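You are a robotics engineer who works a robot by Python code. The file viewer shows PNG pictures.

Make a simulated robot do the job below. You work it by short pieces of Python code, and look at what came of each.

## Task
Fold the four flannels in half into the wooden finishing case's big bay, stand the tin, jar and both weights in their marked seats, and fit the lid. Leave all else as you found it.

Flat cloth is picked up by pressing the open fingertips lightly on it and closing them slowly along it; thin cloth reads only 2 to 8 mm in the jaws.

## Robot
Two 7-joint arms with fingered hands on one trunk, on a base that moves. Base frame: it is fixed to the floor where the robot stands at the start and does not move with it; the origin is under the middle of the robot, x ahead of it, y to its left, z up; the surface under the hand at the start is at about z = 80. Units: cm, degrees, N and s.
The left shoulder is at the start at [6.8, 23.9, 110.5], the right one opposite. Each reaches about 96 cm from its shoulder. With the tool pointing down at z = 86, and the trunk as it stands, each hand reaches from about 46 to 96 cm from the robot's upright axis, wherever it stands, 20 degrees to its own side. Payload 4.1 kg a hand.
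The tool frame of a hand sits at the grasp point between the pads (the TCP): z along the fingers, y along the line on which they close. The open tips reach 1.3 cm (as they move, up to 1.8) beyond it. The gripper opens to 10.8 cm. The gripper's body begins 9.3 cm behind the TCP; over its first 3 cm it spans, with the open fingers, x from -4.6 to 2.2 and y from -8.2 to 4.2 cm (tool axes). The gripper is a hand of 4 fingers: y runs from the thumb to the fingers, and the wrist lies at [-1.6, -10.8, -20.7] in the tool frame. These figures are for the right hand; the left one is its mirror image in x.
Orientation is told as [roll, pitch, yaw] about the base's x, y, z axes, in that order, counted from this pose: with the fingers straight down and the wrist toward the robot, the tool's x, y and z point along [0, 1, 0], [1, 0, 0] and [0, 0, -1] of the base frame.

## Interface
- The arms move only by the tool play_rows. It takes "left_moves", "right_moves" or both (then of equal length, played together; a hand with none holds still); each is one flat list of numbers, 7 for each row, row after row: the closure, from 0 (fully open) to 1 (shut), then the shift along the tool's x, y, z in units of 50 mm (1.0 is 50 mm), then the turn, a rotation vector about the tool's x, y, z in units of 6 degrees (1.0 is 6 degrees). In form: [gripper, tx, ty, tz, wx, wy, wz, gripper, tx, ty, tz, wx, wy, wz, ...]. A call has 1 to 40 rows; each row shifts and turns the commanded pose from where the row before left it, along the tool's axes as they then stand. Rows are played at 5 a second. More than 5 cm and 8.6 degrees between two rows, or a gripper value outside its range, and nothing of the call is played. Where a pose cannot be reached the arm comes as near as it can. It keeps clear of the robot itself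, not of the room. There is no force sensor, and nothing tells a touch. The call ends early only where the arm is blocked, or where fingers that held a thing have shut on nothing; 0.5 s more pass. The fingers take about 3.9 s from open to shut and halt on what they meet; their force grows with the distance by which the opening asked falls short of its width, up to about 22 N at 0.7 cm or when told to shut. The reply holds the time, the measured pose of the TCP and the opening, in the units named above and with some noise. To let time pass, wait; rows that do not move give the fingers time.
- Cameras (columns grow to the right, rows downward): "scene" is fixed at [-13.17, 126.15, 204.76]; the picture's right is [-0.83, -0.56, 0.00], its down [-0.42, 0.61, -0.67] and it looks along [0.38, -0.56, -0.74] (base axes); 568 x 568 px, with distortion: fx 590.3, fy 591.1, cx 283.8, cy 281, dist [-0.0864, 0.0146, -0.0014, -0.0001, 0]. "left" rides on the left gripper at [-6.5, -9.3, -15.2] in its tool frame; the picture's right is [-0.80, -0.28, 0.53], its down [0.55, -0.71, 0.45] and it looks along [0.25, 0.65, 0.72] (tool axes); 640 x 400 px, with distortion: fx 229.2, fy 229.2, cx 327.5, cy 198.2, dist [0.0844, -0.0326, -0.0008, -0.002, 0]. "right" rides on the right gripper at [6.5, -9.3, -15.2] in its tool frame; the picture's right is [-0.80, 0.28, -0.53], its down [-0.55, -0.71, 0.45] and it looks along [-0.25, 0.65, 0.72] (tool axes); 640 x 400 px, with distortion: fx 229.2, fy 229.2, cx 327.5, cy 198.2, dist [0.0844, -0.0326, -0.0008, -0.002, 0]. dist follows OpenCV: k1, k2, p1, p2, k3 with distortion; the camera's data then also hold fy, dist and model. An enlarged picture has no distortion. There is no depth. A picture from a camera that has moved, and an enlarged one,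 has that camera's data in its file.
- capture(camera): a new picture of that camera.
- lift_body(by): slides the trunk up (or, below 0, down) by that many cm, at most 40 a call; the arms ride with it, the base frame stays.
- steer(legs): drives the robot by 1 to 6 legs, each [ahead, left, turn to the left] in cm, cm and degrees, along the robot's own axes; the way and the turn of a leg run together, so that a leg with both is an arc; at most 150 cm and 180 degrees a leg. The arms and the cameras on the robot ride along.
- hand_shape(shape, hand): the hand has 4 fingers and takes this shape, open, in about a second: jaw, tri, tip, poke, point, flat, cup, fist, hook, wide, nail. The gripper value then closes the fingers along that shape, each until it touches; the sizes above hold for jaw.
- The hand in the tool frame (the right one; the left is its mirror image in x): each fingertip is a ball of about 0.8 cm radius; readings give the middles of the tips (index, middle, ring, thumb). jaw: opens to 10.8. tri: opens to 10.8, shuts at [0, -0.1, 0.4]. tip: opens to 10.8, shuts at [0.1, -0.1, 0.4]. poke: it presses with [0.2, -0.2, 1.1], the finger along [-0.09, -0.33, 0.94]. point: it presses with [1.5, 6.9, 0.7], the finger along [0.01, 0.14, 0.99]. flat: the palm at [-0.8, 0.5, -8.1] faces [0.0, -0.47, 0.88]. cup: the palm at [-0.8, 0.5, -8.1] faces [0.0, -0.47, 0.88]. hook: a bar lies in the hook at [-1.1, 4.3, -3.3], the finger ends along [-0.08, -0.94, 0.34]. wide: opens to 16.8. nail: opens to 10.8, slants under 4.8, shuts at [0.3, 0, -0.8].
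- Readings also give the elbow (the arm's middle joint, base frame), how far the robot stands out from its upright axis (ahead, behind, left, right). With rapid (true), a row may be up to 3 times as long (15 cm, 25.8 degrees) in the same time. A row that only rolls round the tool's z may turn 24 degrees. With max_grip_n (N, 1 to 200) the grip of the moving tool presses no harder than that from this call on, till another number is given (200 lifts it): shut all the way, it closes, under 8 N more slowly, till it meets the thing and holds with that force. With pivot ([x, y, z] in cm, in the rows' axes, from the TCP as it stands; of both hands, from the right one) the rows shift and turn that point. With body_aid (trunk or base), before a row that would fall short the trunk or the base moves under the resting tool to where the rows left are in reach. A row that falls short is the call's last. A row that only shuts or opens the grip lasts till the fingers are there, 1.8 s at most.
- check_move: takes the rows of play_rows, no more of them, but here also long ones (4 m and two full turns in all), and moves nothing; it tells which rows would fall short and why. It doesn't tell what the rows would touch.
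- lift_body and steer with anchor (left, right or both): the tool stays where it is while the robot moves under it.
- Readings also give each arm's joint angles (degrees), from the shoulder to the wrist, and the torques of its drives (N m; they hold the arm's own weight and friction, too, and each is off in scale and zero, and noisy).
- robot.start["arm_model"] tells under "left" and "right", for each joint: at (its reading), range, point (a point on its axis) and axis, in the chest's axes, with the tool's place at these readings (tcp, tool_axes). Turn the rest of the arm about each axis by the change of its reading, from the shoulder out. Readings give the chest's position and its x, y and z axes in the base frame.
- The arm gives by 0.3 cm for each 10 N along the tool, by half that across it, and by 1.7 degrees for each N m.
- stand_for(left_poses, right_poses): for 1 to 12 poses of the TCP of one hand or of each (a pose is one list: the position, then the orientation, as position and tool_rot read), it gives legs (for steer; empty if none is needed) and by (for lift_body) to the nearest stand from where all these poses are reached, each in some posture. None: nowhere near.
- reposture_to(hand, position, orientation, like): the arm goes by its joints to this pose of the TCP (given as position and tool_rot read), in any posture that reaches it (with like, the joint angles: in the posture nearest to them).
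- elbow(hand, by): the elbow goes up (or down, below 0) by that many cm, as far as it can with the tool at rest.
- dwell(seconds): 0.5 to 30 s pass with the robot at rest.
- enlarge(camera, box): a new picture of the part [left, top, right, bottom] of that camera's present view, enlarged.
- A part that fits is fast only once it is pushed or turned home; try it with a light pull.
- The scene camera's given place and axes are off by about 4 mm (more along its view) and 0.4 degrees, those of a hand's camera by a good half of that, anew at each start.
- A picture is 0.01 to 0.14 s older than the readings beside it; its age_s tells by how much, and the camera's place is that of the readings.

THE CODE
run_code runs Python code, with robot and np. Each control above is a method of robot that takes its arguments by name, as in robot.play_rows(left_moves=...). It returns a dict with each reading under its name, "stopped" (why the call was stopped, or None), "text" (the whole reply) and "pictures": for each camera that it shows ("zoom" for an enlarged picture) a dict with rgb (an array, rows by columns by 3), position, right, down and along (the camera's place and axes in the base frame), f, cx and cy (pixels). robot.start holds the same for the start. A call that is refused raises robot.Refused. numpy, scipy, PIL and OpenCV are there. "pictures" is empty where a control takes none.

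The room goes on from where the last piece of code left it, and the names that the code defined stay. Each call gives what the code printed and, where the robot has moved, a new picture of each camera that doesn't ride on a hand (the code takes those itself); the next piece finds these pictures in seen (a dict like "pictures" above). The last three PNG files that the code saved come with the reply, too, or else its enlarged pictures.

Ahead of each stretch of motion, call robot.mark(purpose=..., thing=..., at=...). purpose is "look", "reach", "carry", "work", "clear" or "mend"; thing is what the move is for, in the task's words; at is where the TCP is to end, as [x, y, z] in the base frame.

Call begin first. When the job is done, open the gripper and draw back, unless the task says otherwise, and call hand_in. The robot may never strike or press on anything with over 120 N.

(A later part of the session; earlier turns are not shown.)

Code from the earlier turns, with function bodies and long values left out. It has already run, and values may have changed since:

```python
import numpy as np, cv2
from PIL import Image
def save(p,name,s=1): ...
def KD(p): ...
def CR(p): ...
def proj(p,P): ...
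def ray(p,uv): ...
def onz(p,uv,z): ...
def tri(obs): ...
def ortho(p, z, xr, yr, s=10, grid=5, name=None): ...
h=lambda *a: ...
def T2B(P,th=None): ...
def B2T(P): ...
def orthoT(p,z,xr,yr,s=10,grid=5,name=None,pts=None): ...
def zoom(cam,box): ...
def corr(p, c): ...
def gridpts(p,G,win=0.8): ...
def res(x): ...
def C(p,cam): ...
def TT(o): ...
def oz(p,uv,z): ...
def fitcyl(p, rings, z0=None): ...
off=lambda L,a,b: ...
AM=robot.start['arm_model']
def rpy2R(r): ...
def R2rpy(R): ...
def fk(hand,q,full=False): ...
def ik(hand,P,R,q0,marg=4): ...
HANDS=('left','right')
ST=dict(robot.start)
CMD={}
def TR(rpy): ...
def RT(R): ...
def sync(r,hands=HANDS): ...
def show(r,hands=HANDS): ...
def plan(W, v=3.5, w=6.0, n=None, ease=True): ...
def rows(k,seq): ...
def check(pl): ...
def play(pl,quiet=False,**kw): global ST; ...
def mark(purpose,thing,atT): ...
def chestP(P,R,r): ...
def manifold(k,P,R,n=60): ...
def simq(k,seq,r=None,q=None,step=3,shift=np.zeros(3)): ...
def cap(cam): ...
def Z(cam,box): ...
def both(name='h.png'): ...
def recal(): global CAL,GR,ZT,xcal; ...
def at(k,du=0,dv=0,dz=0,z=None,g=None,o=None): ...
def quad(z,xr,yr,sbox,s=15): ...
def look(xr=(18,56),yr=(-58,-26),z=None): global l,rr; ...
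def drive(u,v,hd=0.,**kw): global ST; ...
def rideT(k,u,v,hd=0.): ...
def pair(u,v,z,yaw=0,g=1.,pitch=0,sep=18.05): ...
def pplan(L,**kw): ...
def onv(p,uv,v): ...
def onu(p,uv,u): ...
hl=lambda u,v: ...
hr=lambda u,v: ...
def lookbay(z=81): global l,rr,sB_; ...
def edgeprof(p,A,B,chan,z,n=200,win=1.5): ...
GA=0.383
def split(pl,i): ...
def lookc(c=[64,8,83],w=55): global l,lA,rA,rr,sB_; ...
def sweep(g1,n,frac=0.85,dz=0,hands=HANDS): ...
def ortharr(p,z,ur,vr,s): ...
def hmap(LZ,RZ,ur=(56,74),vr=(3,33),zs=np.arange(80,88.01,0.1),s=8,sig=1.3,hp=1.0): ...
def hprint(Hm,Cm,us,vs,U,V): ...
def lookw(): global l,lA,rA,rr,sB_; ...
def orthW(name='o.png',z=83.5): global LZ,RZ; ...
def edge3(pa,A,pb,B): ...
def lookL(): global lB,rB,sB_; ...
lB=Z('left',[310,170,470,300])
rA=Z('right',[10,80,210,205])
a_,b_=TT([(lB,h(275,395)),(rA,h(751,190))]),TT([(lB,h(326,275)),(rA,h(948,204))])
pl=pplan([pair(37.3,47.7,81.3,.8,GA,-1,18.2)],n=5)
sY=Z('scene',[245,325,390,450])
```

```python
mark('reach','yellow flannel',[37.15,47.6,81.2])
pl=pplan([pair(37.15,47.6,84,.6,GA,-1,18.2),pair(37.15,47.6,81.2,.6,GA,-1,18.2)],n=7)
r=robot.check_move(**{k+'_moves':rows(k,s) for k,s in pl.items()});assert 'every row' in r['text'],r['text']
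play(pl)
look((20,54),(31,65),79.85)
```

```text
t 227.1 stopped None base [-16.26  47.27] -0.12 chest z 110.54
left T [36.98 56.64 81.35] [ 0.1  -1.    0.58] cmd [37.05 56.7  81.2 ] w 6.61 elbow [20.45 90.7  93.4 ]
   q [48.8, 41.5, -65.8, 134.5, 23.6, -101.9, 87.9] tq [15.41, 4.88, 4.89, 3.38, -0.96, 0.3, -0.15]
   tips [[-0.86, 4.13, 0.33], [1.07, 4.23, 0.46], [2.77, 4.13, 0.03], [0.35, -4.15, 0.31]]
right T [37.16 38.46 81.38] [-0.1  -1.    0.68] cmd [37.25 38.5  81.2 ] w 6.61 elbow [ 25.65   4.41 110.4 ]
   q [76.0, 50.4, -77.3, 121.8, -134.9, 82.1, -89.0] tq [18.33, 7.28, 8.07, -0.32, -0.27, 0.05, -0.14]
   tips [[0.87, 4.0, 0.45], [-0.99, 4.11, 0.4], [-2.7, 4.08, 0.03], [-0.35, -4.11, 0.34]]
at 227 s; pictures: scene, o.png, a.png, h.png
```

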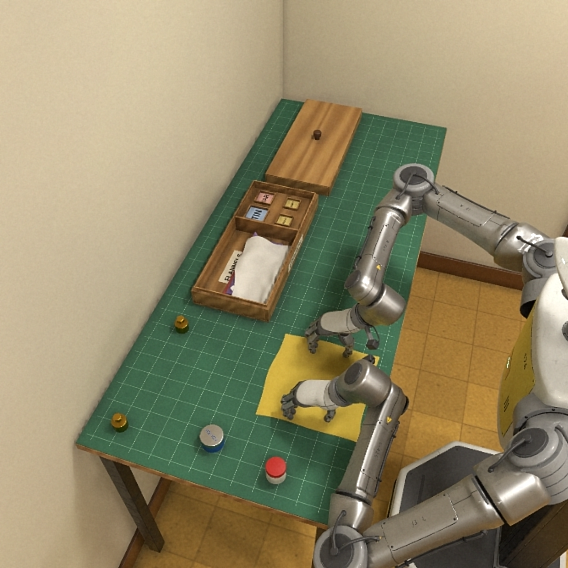

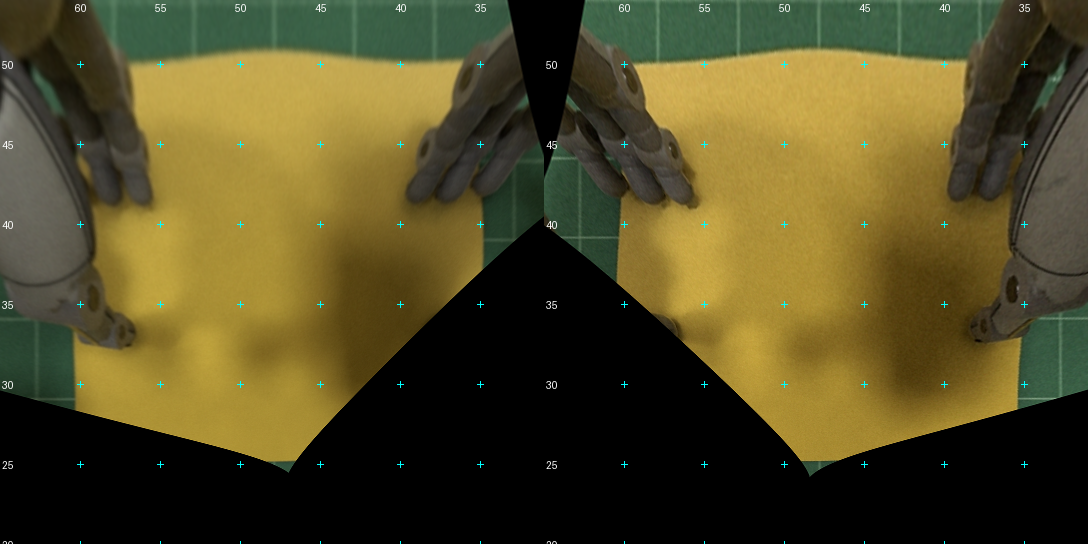

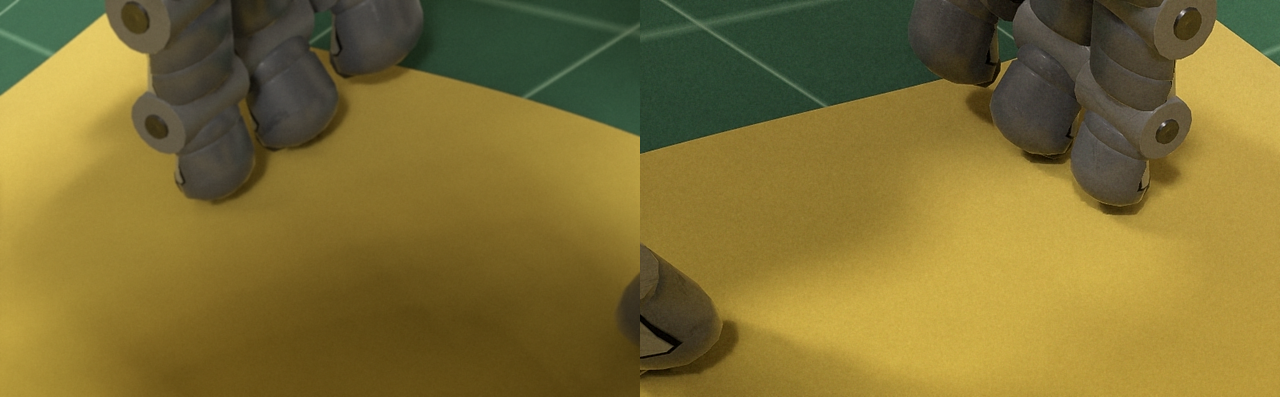

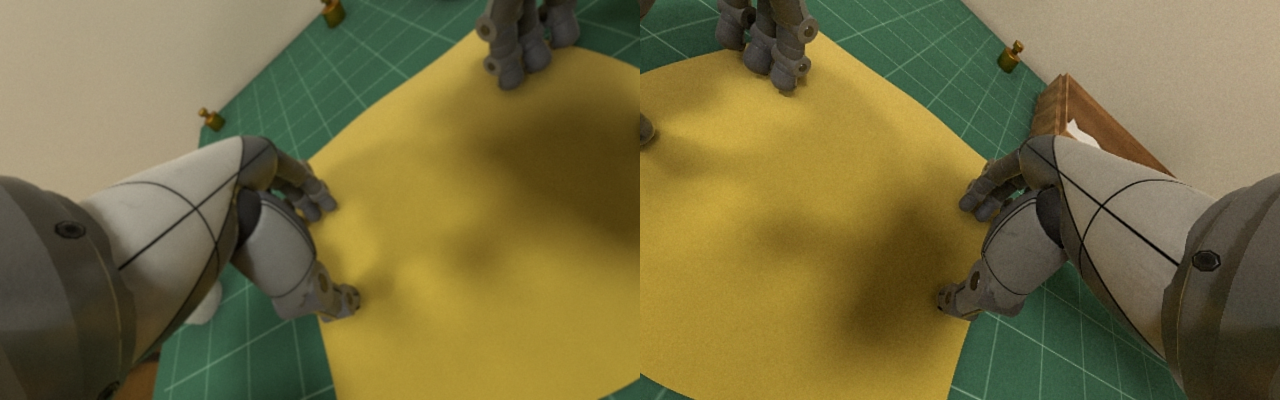

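```python
mark('work','yellow flannel',[38.5,47.6,81.15])
play(sweep(0.635,9,frac=-1,dz=-0.05))
def lookY():
    global sY
    look((20,54),(31,65),79.85)
    sY=Z('scene',[245,325,390,450]);save(sY,'b.png',2)
    both()
    import shutil;shutil.copy('o.png','o2.png')
lookY()
```

```text
STOPPED t: 230.0
left_position: [21.08, 65.18, 81.36]
left_tool_rot: [0.1, -0.9, 16.9]
left_width: 4.03
left_shape: jaw
left_fingertips: [[-0.92, 3.01, 0.42], [0.99, 2.81, 0.39], [2.61, 2.76, 0.0], [0.17, -2.69, 0.31]]
left_joint angles: [49.4, 41.5, -64.9, 132.3, 24.5, -100.2, 86.6]
left_joint torques: [15.26, 5.49, 4.36, 3.58, -0.54, 0.0, -0.18]
left_elbow: [-5.4, 92.8, 93.7]
right_position: [26.14, 47.73, 81.39]
right_tool_rot: [0.0, -0.5, 16.8]
right_width: 3.92
right_shape: jaw
right_fingertips: [[0.84, 2.62, 0.44], [-0.98, 2.66, 0.43], [-2.72, 2.81, 0.02], [-0.15, -2.77, 0.32]]
right_joint angles: [76.2, 50.3, -77.2, 119.3, -134.0, 80.5, -90.8]
right_joint torques: [17.86, 8.02, 9.01, 0.39, -0.19, 0.18, -0.15]
right_elbow: [23.4, 11.5, 110.5]
left joints allow a turn about the tool's z of: [270.0, -50.0]
right joints allow a turn about the tool's z of: [40.0, -50.0]
trunk travel left (down, up): [-61.2, 32.8]
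robot x, y, heading: [-28.82, 40.85, 16.1]
stands out: [61.0, 29.0, 50.0, 50.0]
chest position: [-28.52, 41.4, 110.52]
chest axes: [[0.9606, 0.2779, -0.0041], [-0.2779, 0.9606, 0.0], [0.0039, 0.0011, 1.0]]
stopped in row 9 (left hand): the held thing left the tool; the commanded pose is now the measured one
t 230.0 stopped stopped in row 9 (left hand): the held thing left the tool; the commanded pose is now the measured one base [-16.26  47.27] -0.12 chest z 110.52
left T [38.45 56.7  81.36] [ 0.1  -0.9   0.68] cmd [38.4  56.71 81.15] w 4.03 elbow [20.74 90.61 93.7 ]
   q [49.4, 41.5, -64.9, 132.3, 24.5, -100.2, 86.6] tq [15.26, 5.49, 4.36, 3.58, -0.54, 0.0, -0.18]
   tips [[-0.92, 3.01, 0.42], [0.99, 2.81, 0.39], [2.61, 2.76, 0.0], [0.17, -2.69, 0.31]]
right T [38.43 38.53 81.39] [ 0.   -0.5   0.58] cmd [38.59 38.51 81.15] w 3.92 elbow [ 25.68   4.51 110.5 ]
   q [76.2, 50.3, -77.2, 119.3, -134.0, 80.5, -90.8] tq [17.86, 8.02, 9.01, 0.39, -0.19, 0.18, -0.15]
   tips [[0.84, 2.62, 0.44], [-0.98, 2.66, 0.43], [-2.72, 2.81, 0.02], [-0.15, -2.77, 0.32]]
at 230 s; pictures: scene, b.png, h.png, o2.png
```

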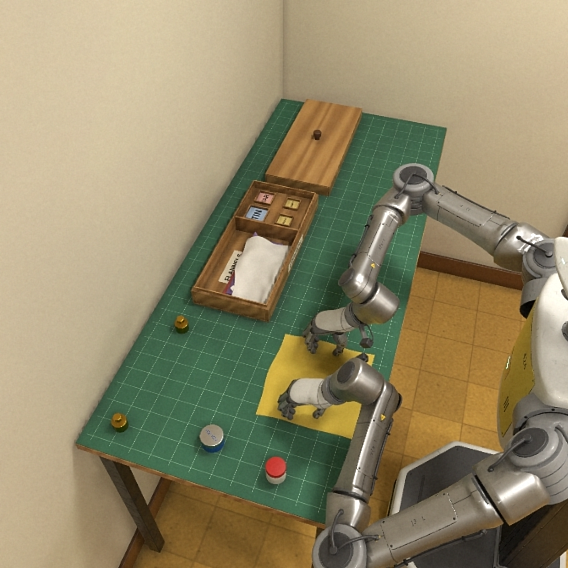

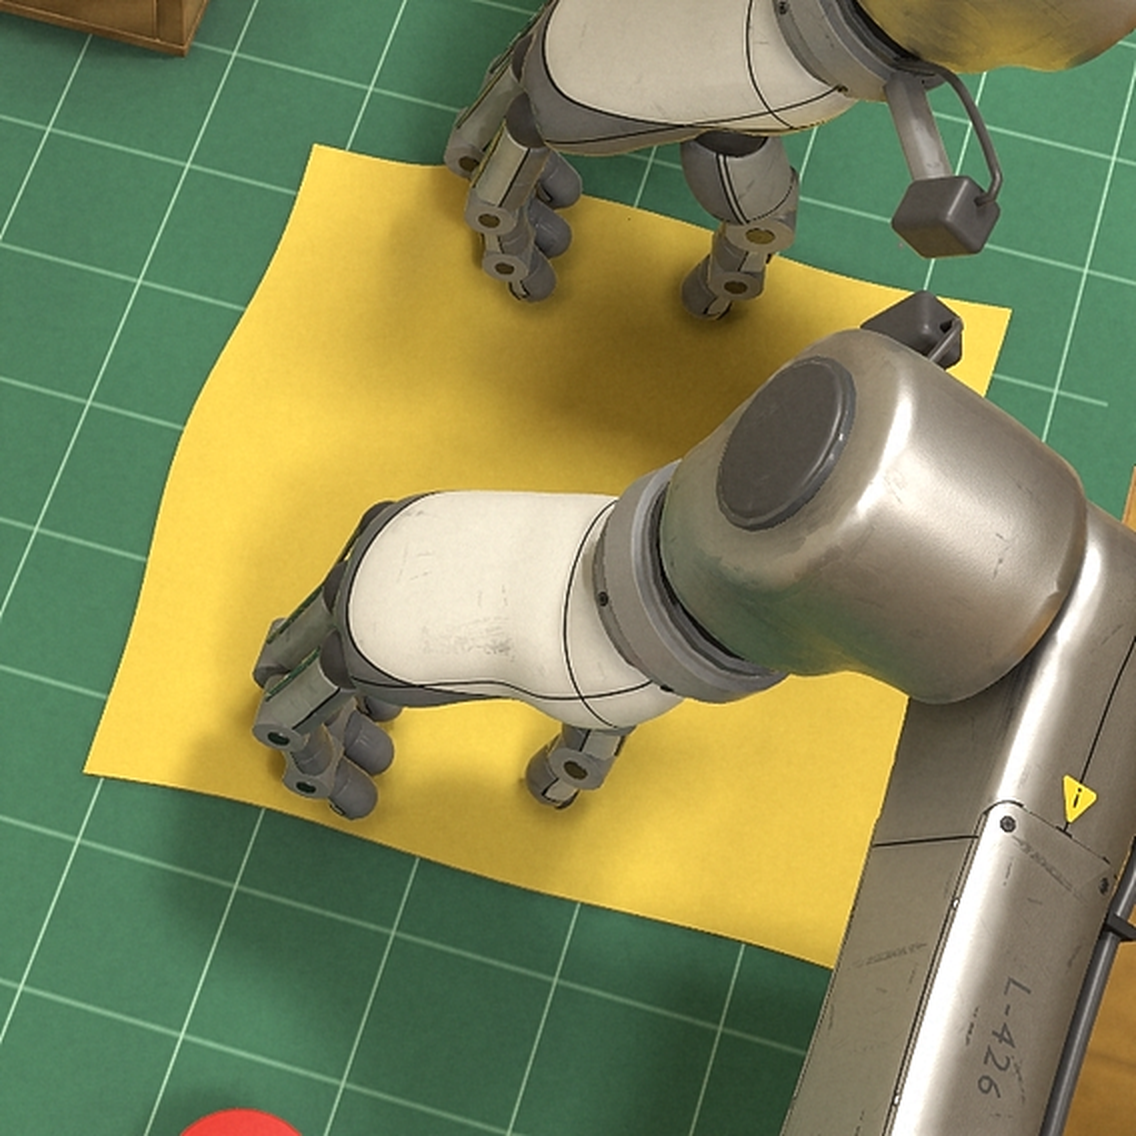

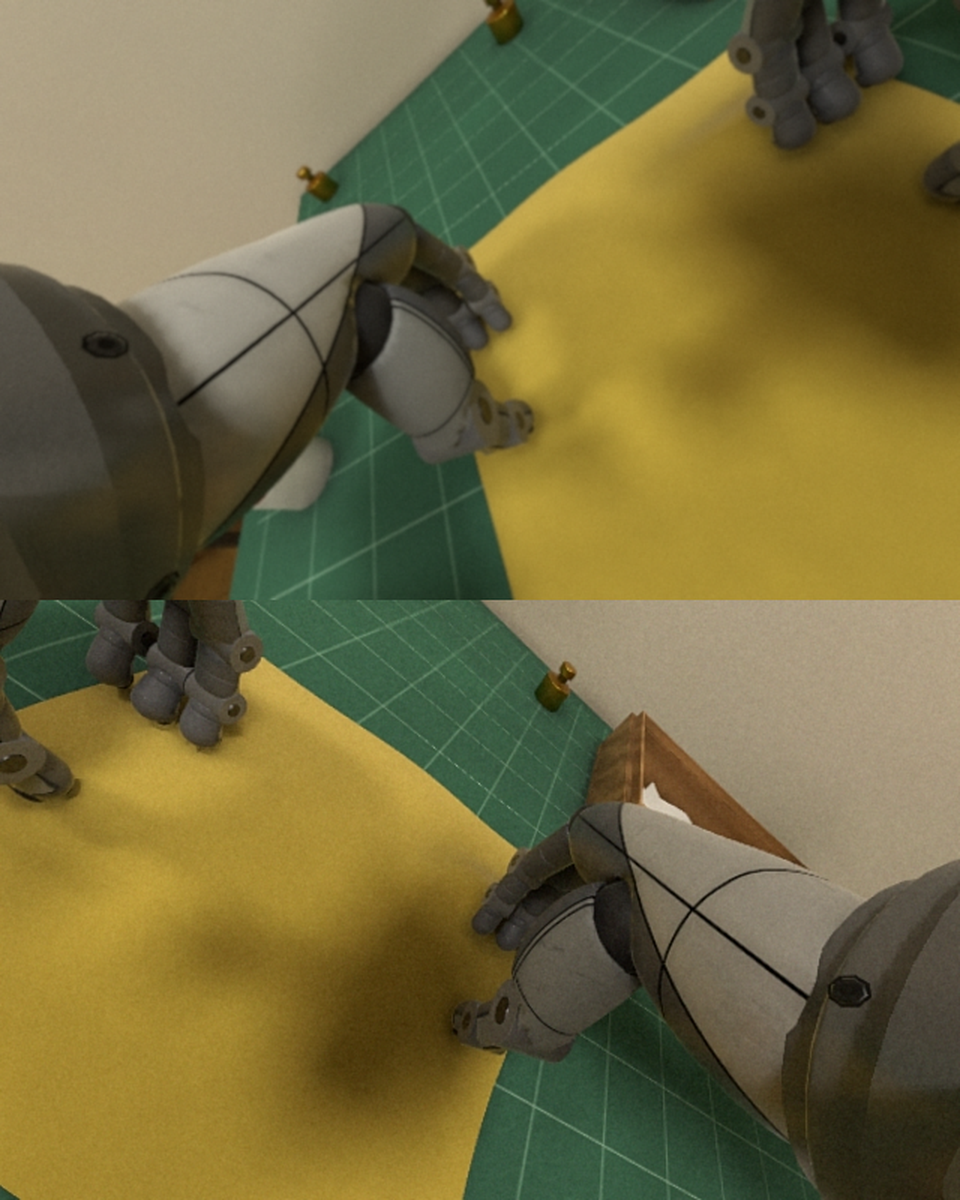

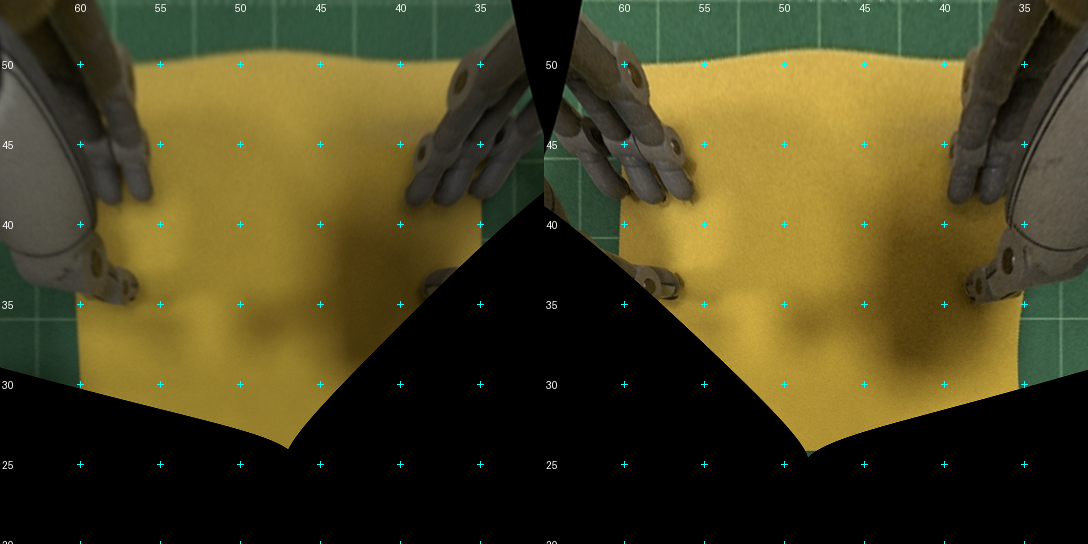

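```python
sync(ST)
for k in HANDS: CMD[k][2]=0.635
print([B2T(oz(sY,[h(*p)],79.8)[0]).round(2) for p in [(1012,310),(315,144),(84,772)]])
orthoT(sY,79.8,(20,54),(31,65),26,5,'o.png')
a=Z('left',[440,30,640,200]);b=Z('right',[0,30,200,200]);Image.fromarray(np.hstack([a['rgb'],b['rgb']])).save('a.png')
a=Z('left',[310,250,390,320]);b=Z('right',[270,250,350,320]);Image.fromarray(np.hstack([a['rgb'],b['rgb']])).save('b.png')
```

```text
[array([34.66, 26.47, 79.8 ]), array([57.89, 20.28, 79.8 ]), array([64.38, 44.37, 79.8 ])]
at 230 s; pictures: o.png, a.png, b.png
```

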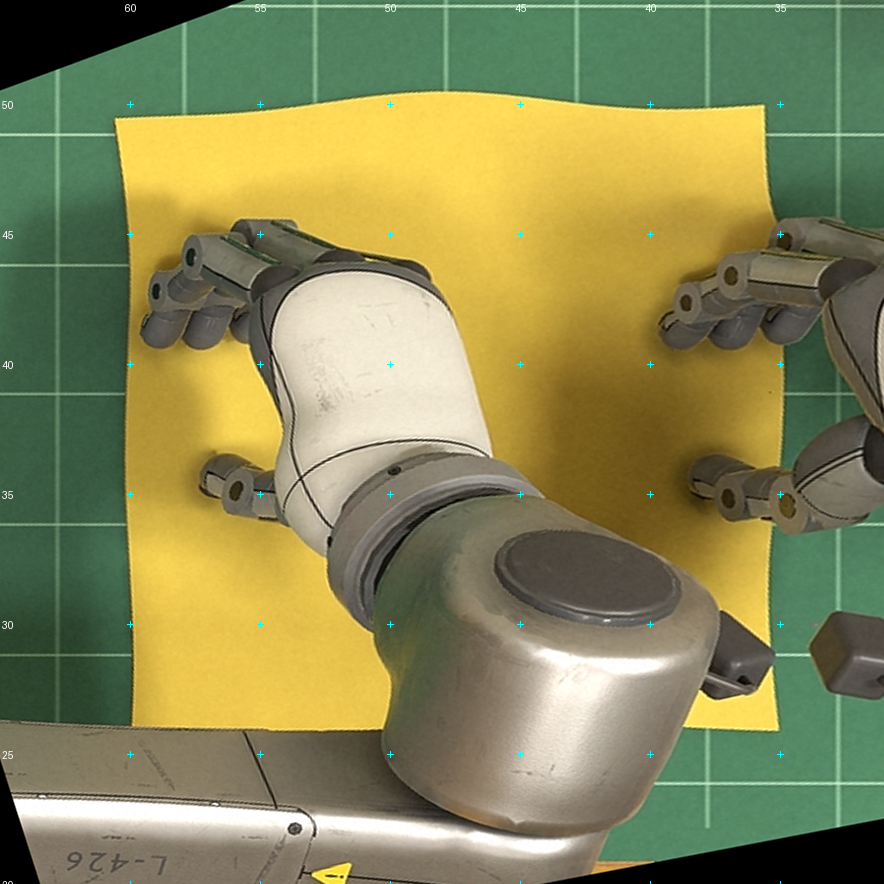

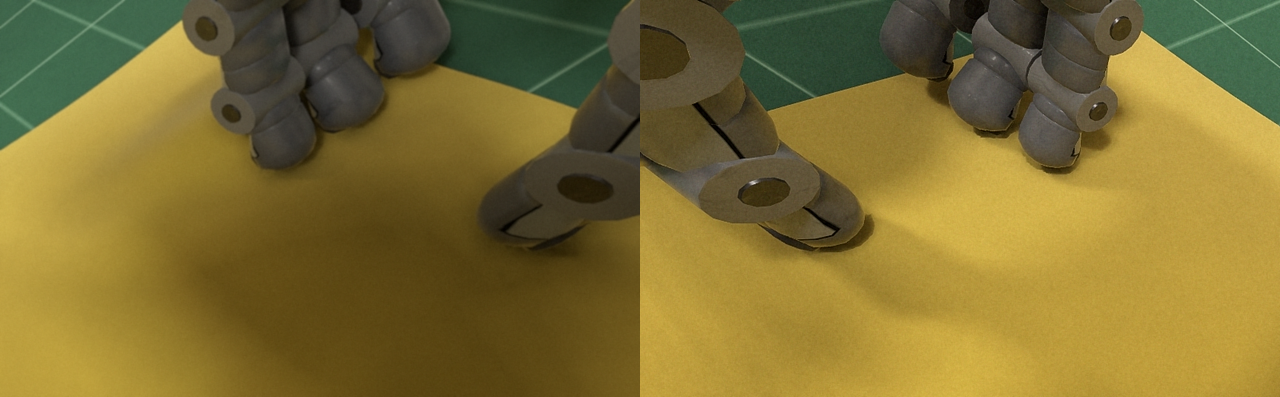

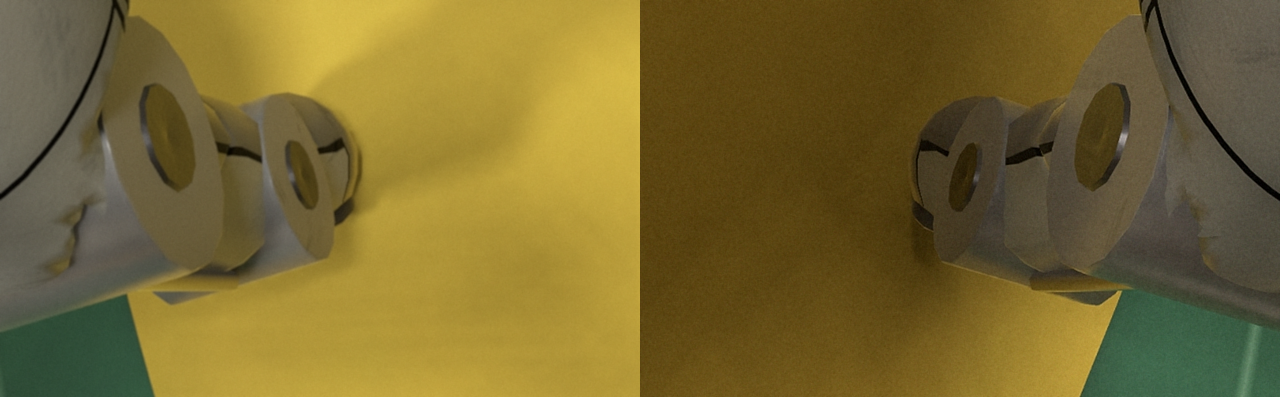

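```python
mark('work','yellow flannel',[38.7,47.6,81.2])
pl=pplan([pair(38.75,47.6,81.2,.6,0.79,-1,18.2)],n=6,ease=False)
r=play(pl,quiet=True);show(r)
if r['stopped']:
    sync(r)
    for k in HANDS: CMD[k][2]=0.79
def lookY():
    global sY
    sY=Z('scene',[245,325,390,450]);orthoT(sY,79.8,(20,54),(31,65),26,5,'o.png')
    a=Z('left',[440,30,640,200]);b=Z('right',[0,30,200,200]);Image.fromarray(np.hstack([a['rgb'],b['rgb']])).save('a.png')
    both()
lookY()
```

```text
t 231.7 stopped None base [-16.26  47.27] -0.12 chest z 110.53
left T [38.59 56.72 81.22] [ 0.1  -1.1   0.58] cmd [38.65 56.7  81.2 ] w 2.07 elbow [20.64 90.64 93.7 ]
   q [49.3, 41.5, -65.1, 132.0, 24.2, -99.8, 86.5] tq [15.38, 5.19, 4.5, 3.01, -0.66, 0.13, -0.19]
   tips [[-0.82, 1.34, 0.34], [0.99, 1.8, 0.34], [2.79, 1.65, -0.06], [-0.09, -0.88, 0.13]]
right T [38.9  38.54 81.33] [ 0.2  -1.1   0.58] cmd [38.85 38.5  81.2 ] w 2.16 elbow [ 25.68   4.51 110.5 ]
   q [76.1, 50.3, -77.2, 118.8, -134.6, 80.0, -90.9] tq [17.65, 7.25, 7.48, 0.18, 0.84, 0.13, -0.19]
   tips [[0.88, 1.87, 0.39], [-1.08, 1.78, 0.39], [-2.74, 1.92, 0.05], [0.04, -1.59, 0.14]]
at 232 s; pictures: scene, o.png, a.png, h.png
```

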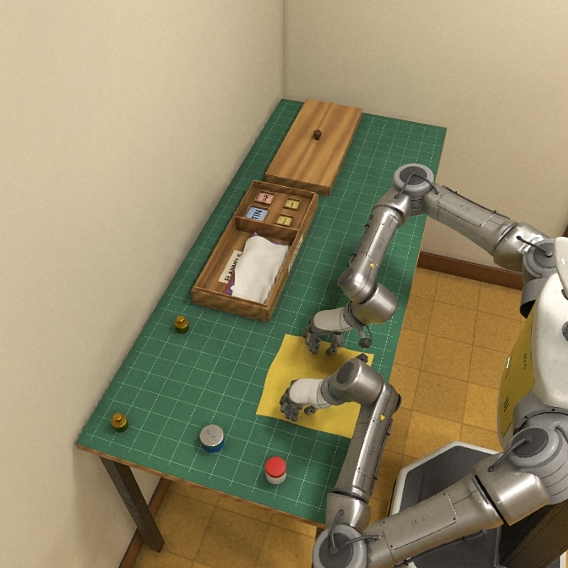

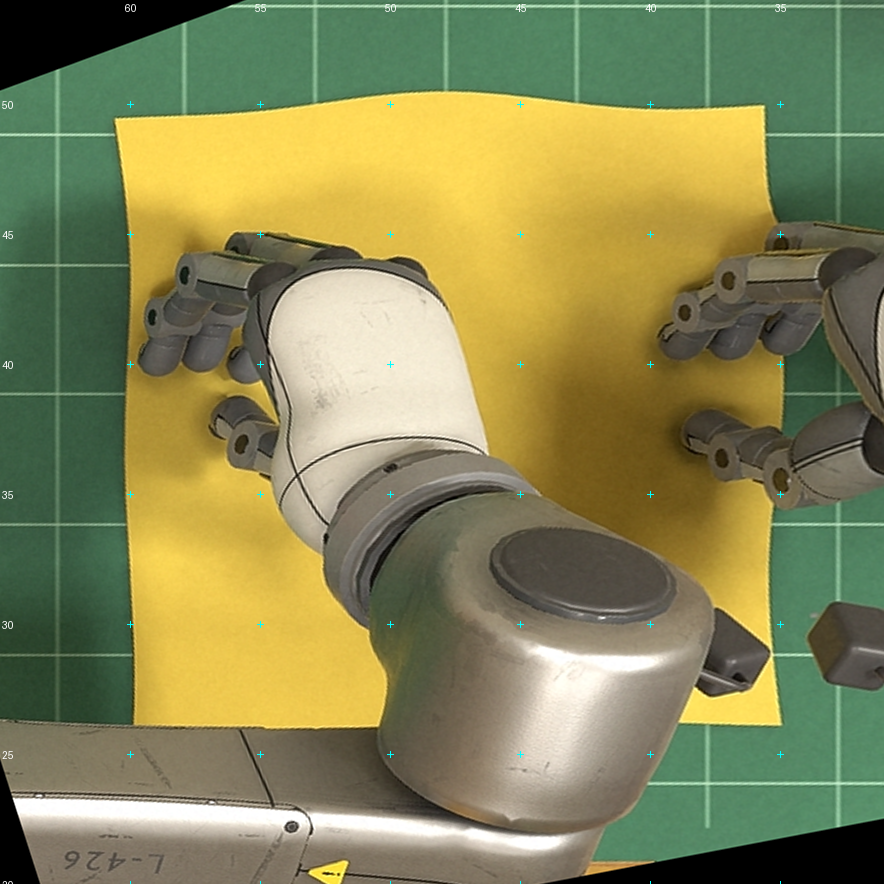

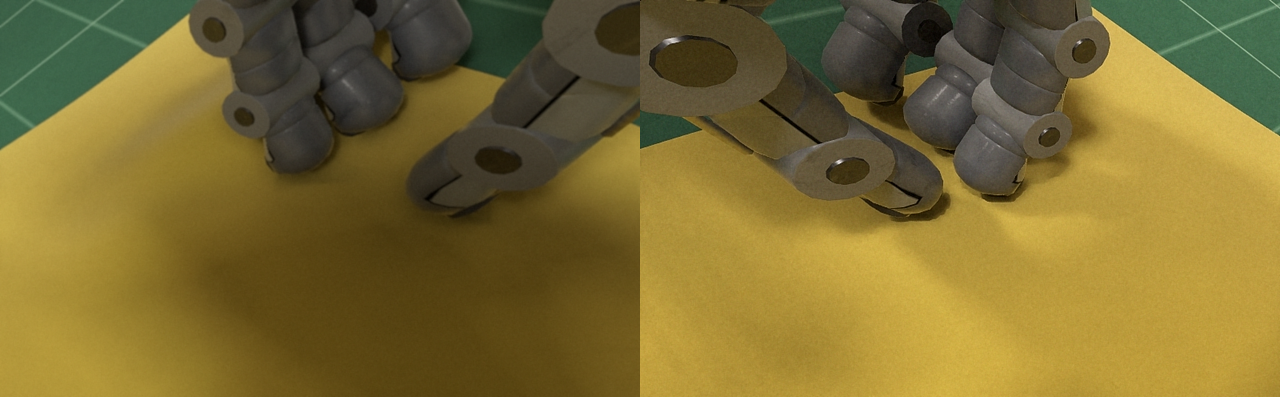

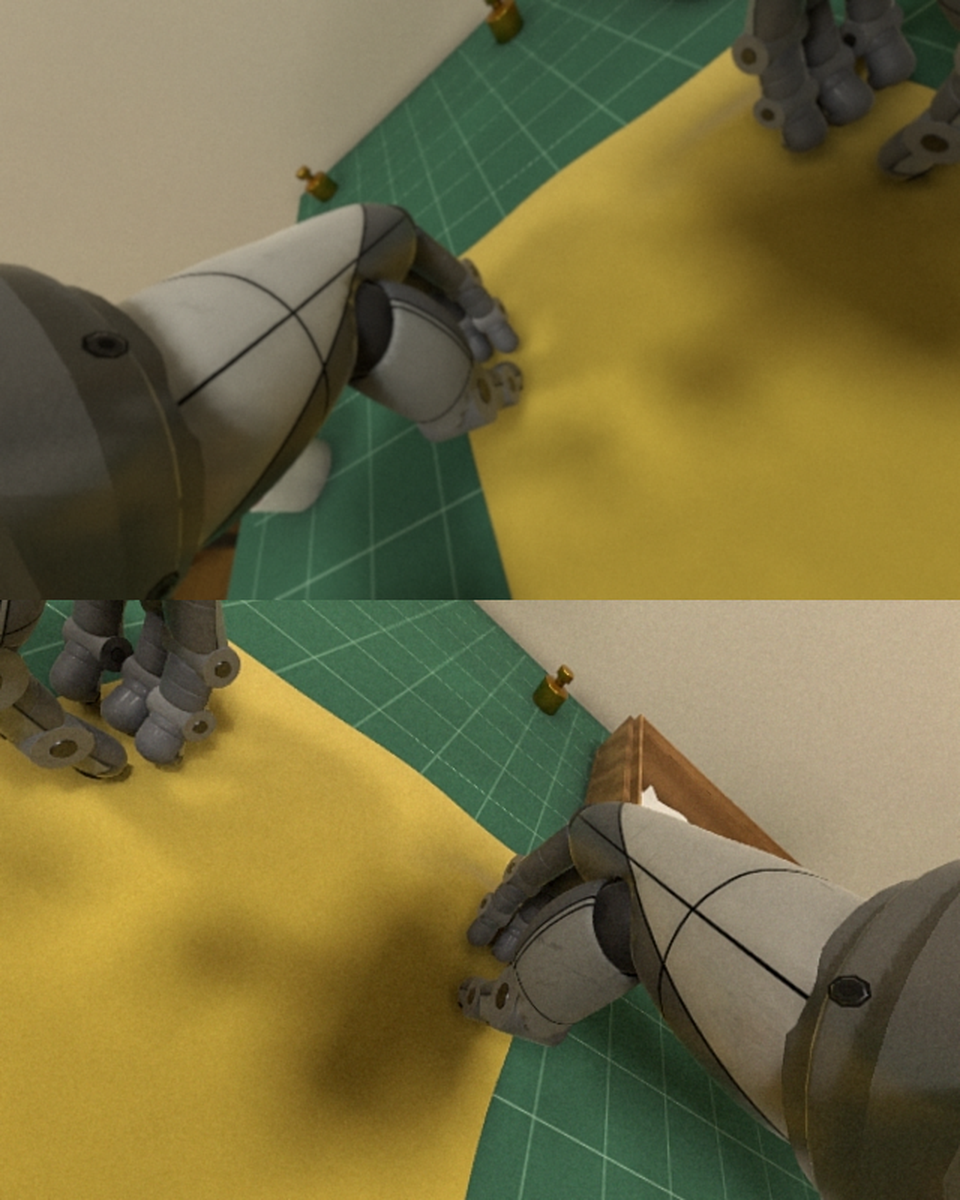

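```python
mark('mend','yellow flannel',[37.8,47.6,82.2])
pl=pplan([pair(38.7,47.6,82.1,.6,0.79,-1,18.2),pair(37.8,47.6,82.3,.6,0.15,-1,18.2)],n=12,ease=False)
# rise first, open on the way
for k in HANDS:
    for i,(P,R,g) in enumerate(pl[k]): 
        P=P.copy();P[2]=max(P[2],min(82.3,81.2+0.55*(i+1)));pl[k][i]=(P,R,g)
r=play(pl)
lookY()
```

```text
STOPPED t: 232.2
left_position: [21.05, 65.23, 81.71]
left_tool_rot: [0.1, -1.0, 16.8]
left_width: 2.18
left_shape: jaw
left_fingertips: [[-0.8, 2.02, 0.49], [1.0, 2.05, 0.53], [2.67, 2.0, 0.02], [0.1, -2.08, 0.31]]
left_joint angles: [49.6, 41.6, -64.6, 132.6, 24.9, -100.6, 86.5]
left_joint torques: [16.63, 6.04, 5.71, 3.56, -1.09, 0.09, -0.13]
left_elbow: [-5.4, 92.8, 93.8]
right_position: [26.51, 47.76, 81.75]
right_tool_rot: [0.2, -1.0, 16.8]
right_width: 2.41
right_shape: jaw
right_fingertips: [[0.88, 1.87, 0.39], [-0.96, 1.95, 0.4], [-2.74, 1.92, 0.05], [-0.18, -2.45, 0.37]]
right_joint angles: [76.5, 50.6, -77.0, 119.2, -133.9, 80.2, -91.0]
right_joint torques: [18.74, 7.59, 9.67, -0.38, -0.09, 0.1, -0.19]
right_elbow: [23.4, 11.4, 110.8]
left joints allow a turn about the tool's z of: [270.0, -50.0]
right joints allow a turn about the tool's z of: [290.0, -50.0]
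trunk travel left (down, up): [-61.2, 32.8]
robot x, y, heading: [-28.82, 40.85, 16.1]
stands out: [61.0, 29.0, 50.0, 50.0]
chest position: [-28.51, 41.4, 110.51]
chest axes: [[0.9606, 0.2779, -0.0041], [-0.2779, 0.9606, 0.0001], [0.004, 0.0011, 1.0]]
stopped in row 1 (left hand): the held thing left the tool; the commanded pose is now the measured one
t 232.2 stopped stopped in row 1 (left hand): the held thing left the tool; the commanded pose is now the measured one base [-16.26  47.27] -0.12 chest z 110.51
left T [38.43 56.75 81.71] [ 0.1  -1.    0.58] cmd [37.7 56.7 82.3] w 2.18 elbow [20.74 90.61 93.8 ]
   q [49.6, 41.6, -64.6, 132.6, 24.9, -100.6, 86.5] tq [16.63, 6.04, 5.71, 3.56, -1.09, 0.09, -0.13]
   tips [[-0.8, 2.02, 0.49], [1.0, 2.05, 0.53], [2.67, 2.0, 0.02], [0.1, -2.08, 0.31]]
right T [38.8  38.45 81.75] [ 0.2  -1.    0.58] cmd [37.9 38.5 82.3] w 2.41 elbow [ 25.65   4.41 110.8 ]
   q [76.5, 50.6, -77.0, 119.2, -133.9, 80.2, -91.0] tq [18.74, 7.59, 9.67, -0.38, -0.09, 0.1, -0.19]
   tips [[0.88, 1.87, 0.39], [-0.96, 1.95, 0.4], [-2.74, 1.92, 0.05], [-0.18, -2.45, 0.37]]
at 232 s; pictures: scene, o.png, a.png, h.png
```

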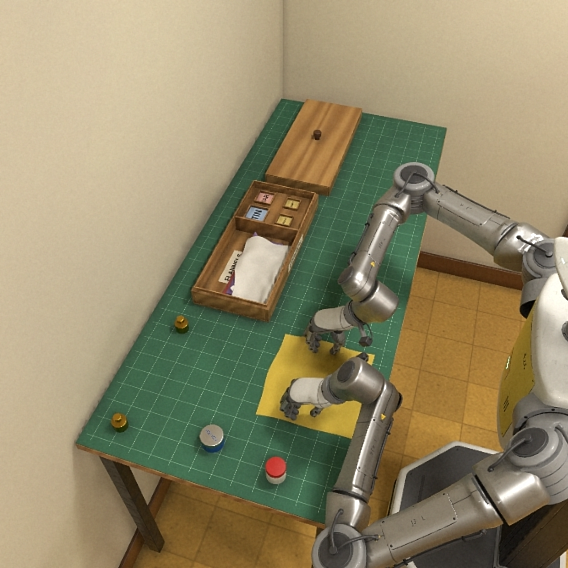

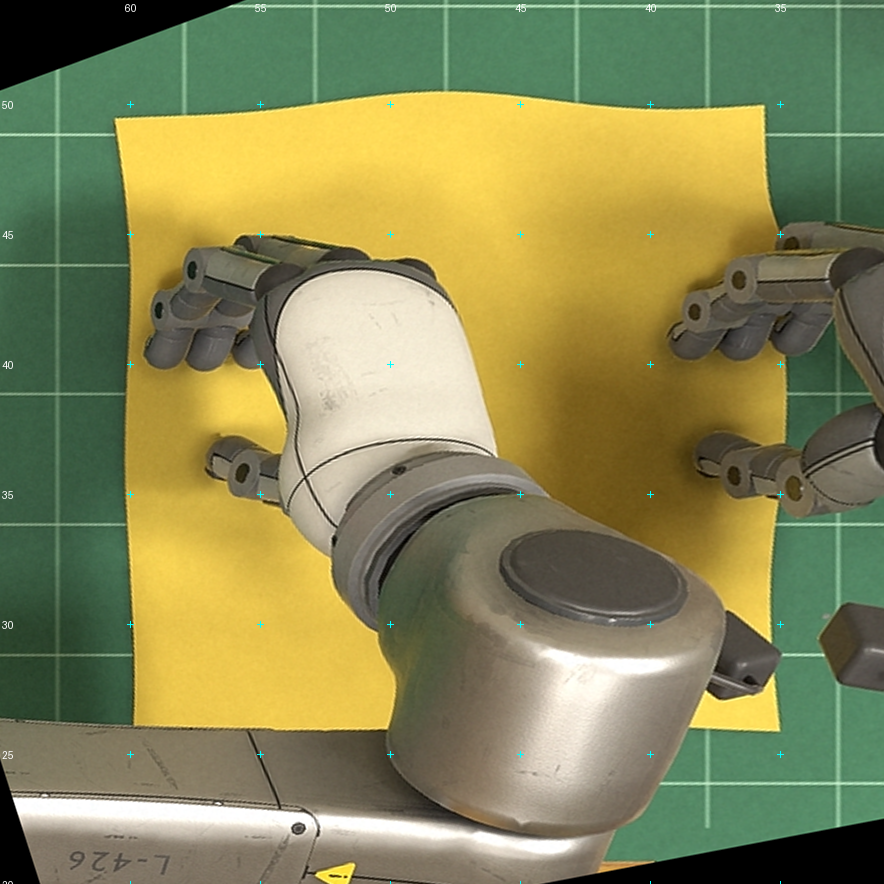

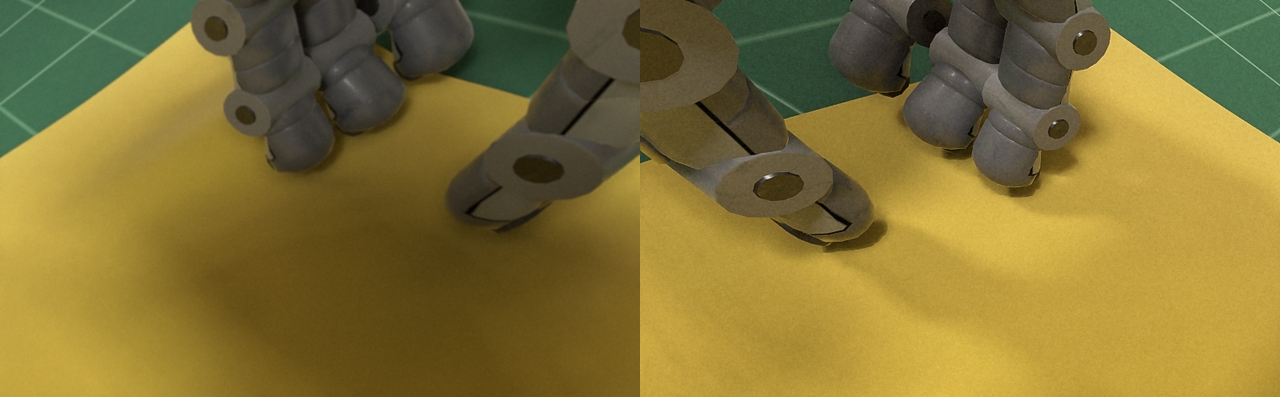

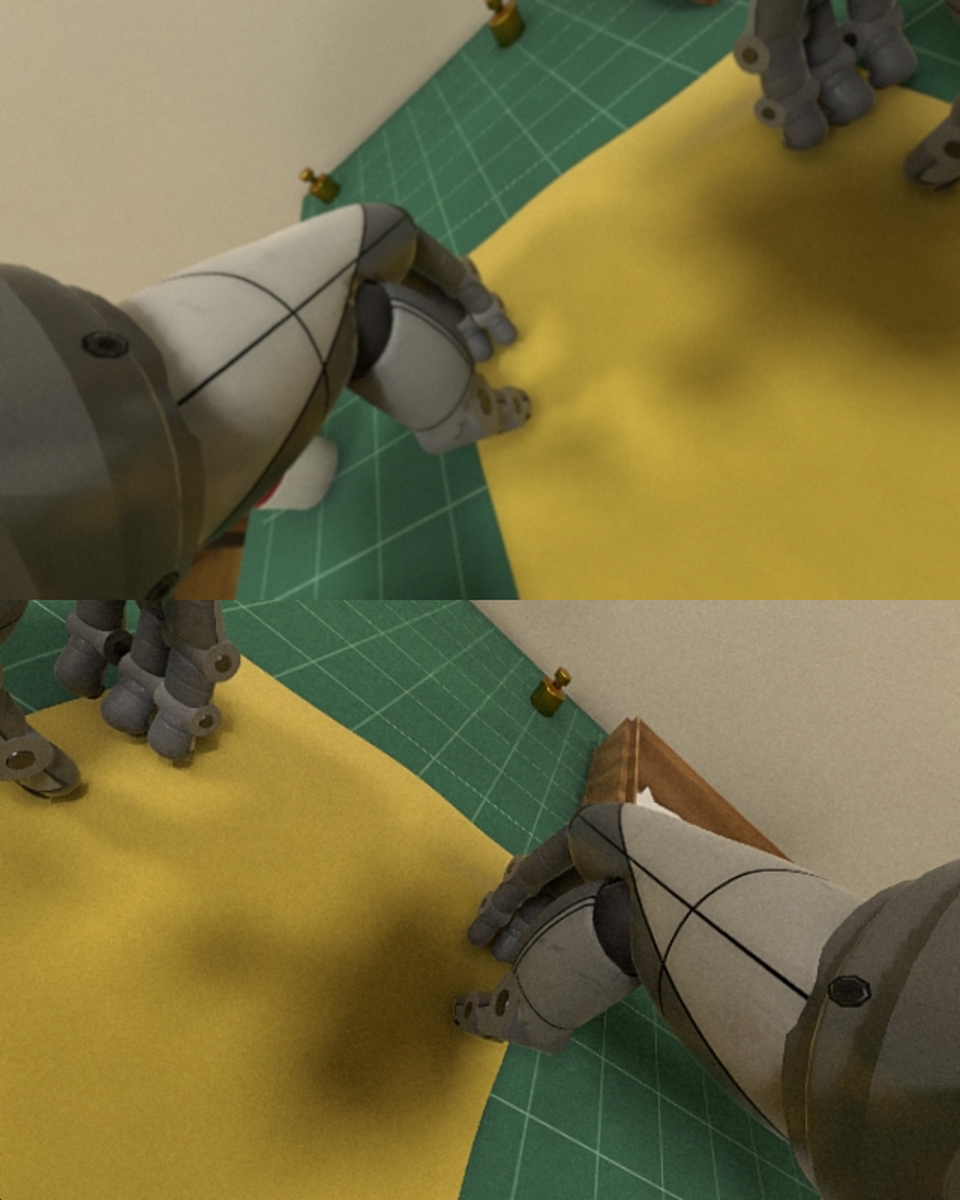

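```python
sync(ST)
for k in HANDS: CMD[k][2]=0.76
mark('mend','yellow flannel',[37.85,47.6,81.2])
pl=pplan([pair(38.3,47.6,82.3,.4,0.55,-1,18.2),pair(37.85,47.6,82.2,.4,0.12,-1,18.2),pair(37.85,47.6,81.7,.4,0.12,-1,18.2),pair(37.85,47.6,81.17,.4,0.12,-1,18.2)],n=15,ease=False)
# hold the last rows for the descent
pl=pplan([pair(38.3,47.6,82.3,.4,0.55,-1,18.2),pair(37.85,47.6,82.1,.4,0.12,-1,18.2)],n=12,ease=False)
r=play(pl,quiet=True)
assert not r['stopped']
r=play(pplan([pair(37.85,47.6,81.17,.4,0.12,-1,18.2)],n=3,ease=False))
mark('work','yellow flannel',[39.6,47.6,81.17])
r=play(sweep(0.45,11,frac=-1,dz=0))
if r['stopped']:
    sync(r)
    for k in HANDS: CMD[k][2]=0.45
lookY()
```

```text
t 238.1 stopped None base [-16.26  47.27] -0.12 chest z 110.54
left T [37.74 56.73 81.28] [ 0.1  -1.1   0.58] cmd [37.79 56.7  81.17] w 9.18 elbow [20.42 90.6  93.3 ]
   q [48.7, 41.4, -65.1, 133.3, 23.6, -101.0, 86.9] tq [15.64, 6.15, 4.99, 2.98, -0.76, -0.08, -0.18]
   tips [[-0.89, 5.49, 0.38], [0.91, 5.46, 0.4], [2.8, 5.51, 0.04], [0.6, -5.42, 0.18]]
right T [37.89 38.51 81.3 ] [ 0.2  -1.    0.68] cmd [37.91 38.5  81.17] w 9.52 elbow [ 25.65   4.41 110.4 ]
   q [76.0, 50.4, -77.3, 120.5, -134.9, 81.0, -89.8] tq [18.48, 7.7, 8.56, -0.28, 0.13, 0.02, -0.21]
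   tips [[0.94, 5.44, 0.38], [-0.97, 5.55, 0.39], [-2.75, 5.6, 0.08], [-0.7, -5.57, 0.26]]
t 240.8 stopped None base [-16.28  47.27] -0.12 chest z 110.52
left T [39.43 56.75 81.3 ] [ 0.1  -0.9   0.68] cmd [39.55 56.71 81.17] w 6.1 elbow [20.8  90.49 93.7 ]
   q [49.5, 41.3, -64.2, 130.5, 24.8, -99.1, 85.4] tq [16.18, 6.36, 5.26, 3.11, -0.9, 0.06, -0.17]
   tips [[-0.92, 3.56, 0.41], [0.85, 3.75, 0.42], [2.87, 3.69, 0.12], [0.39, -4.06, 0.35]]
right T [39.62 38.46 81.26] [ 0.1  -0.8   0.58] cmd [39.68 38.51 81.17] w 4.51 elbow [ 25.68   4.51 110.5 ]
   q [76.2, 50.3, -77.2, 117.3, -134.1, 79.0, -92.1] tq [18.56, 7.07, 9.15, 0.01, -0.07, -0.04, -0.11]
   tips [[0.88, 2.73, 0.36], [-0.98, 3.31, 0.3], [-2.81, 3.27, 0.06], [-0.13, -2.05, 0.03]]
at 243 s; pictures: scene, o.png, a.png, h.png
```

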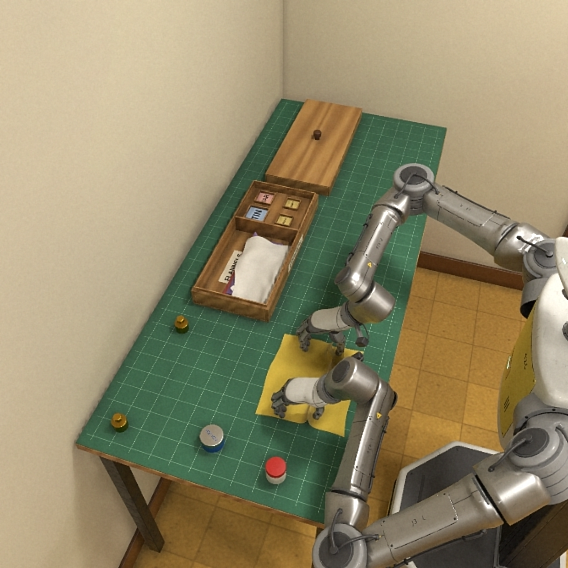

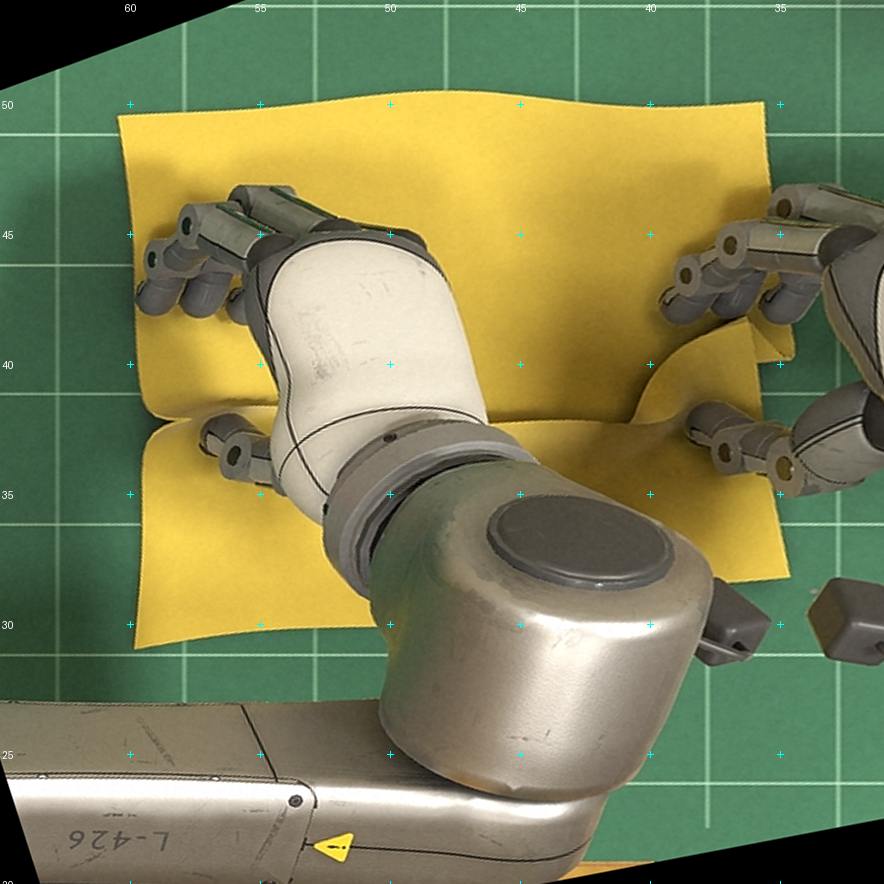

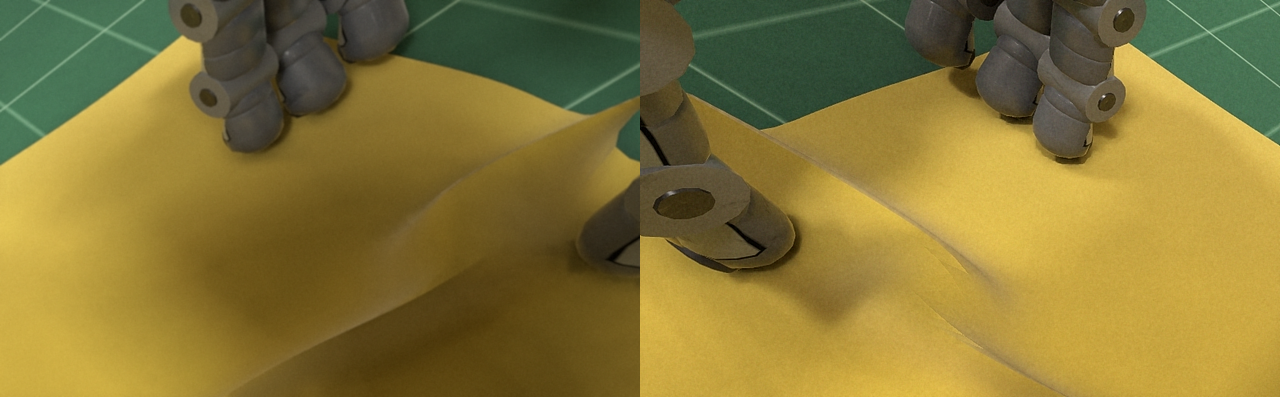

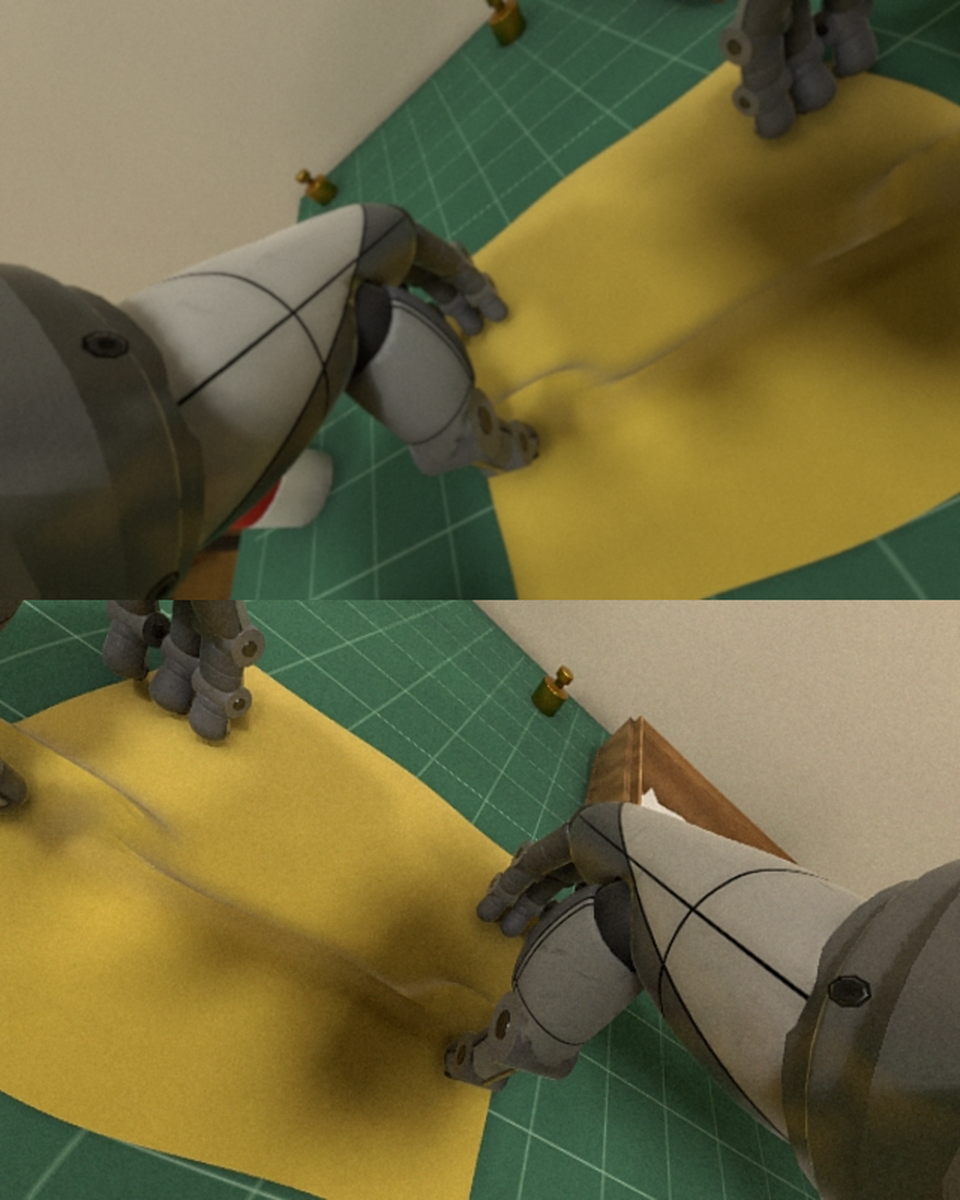

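```python
sA=Z('scene',[285,395,345,445]);save(sA,'a.png',2)
lA=Z('left',[320,200,480,300]);save(lA,'b.png',2)
rA=Z('right',[200,210,360,310]);save(rA,'c.png',2)
```

```text
at 243 s; pictures: a.png, b.png, c.png
```

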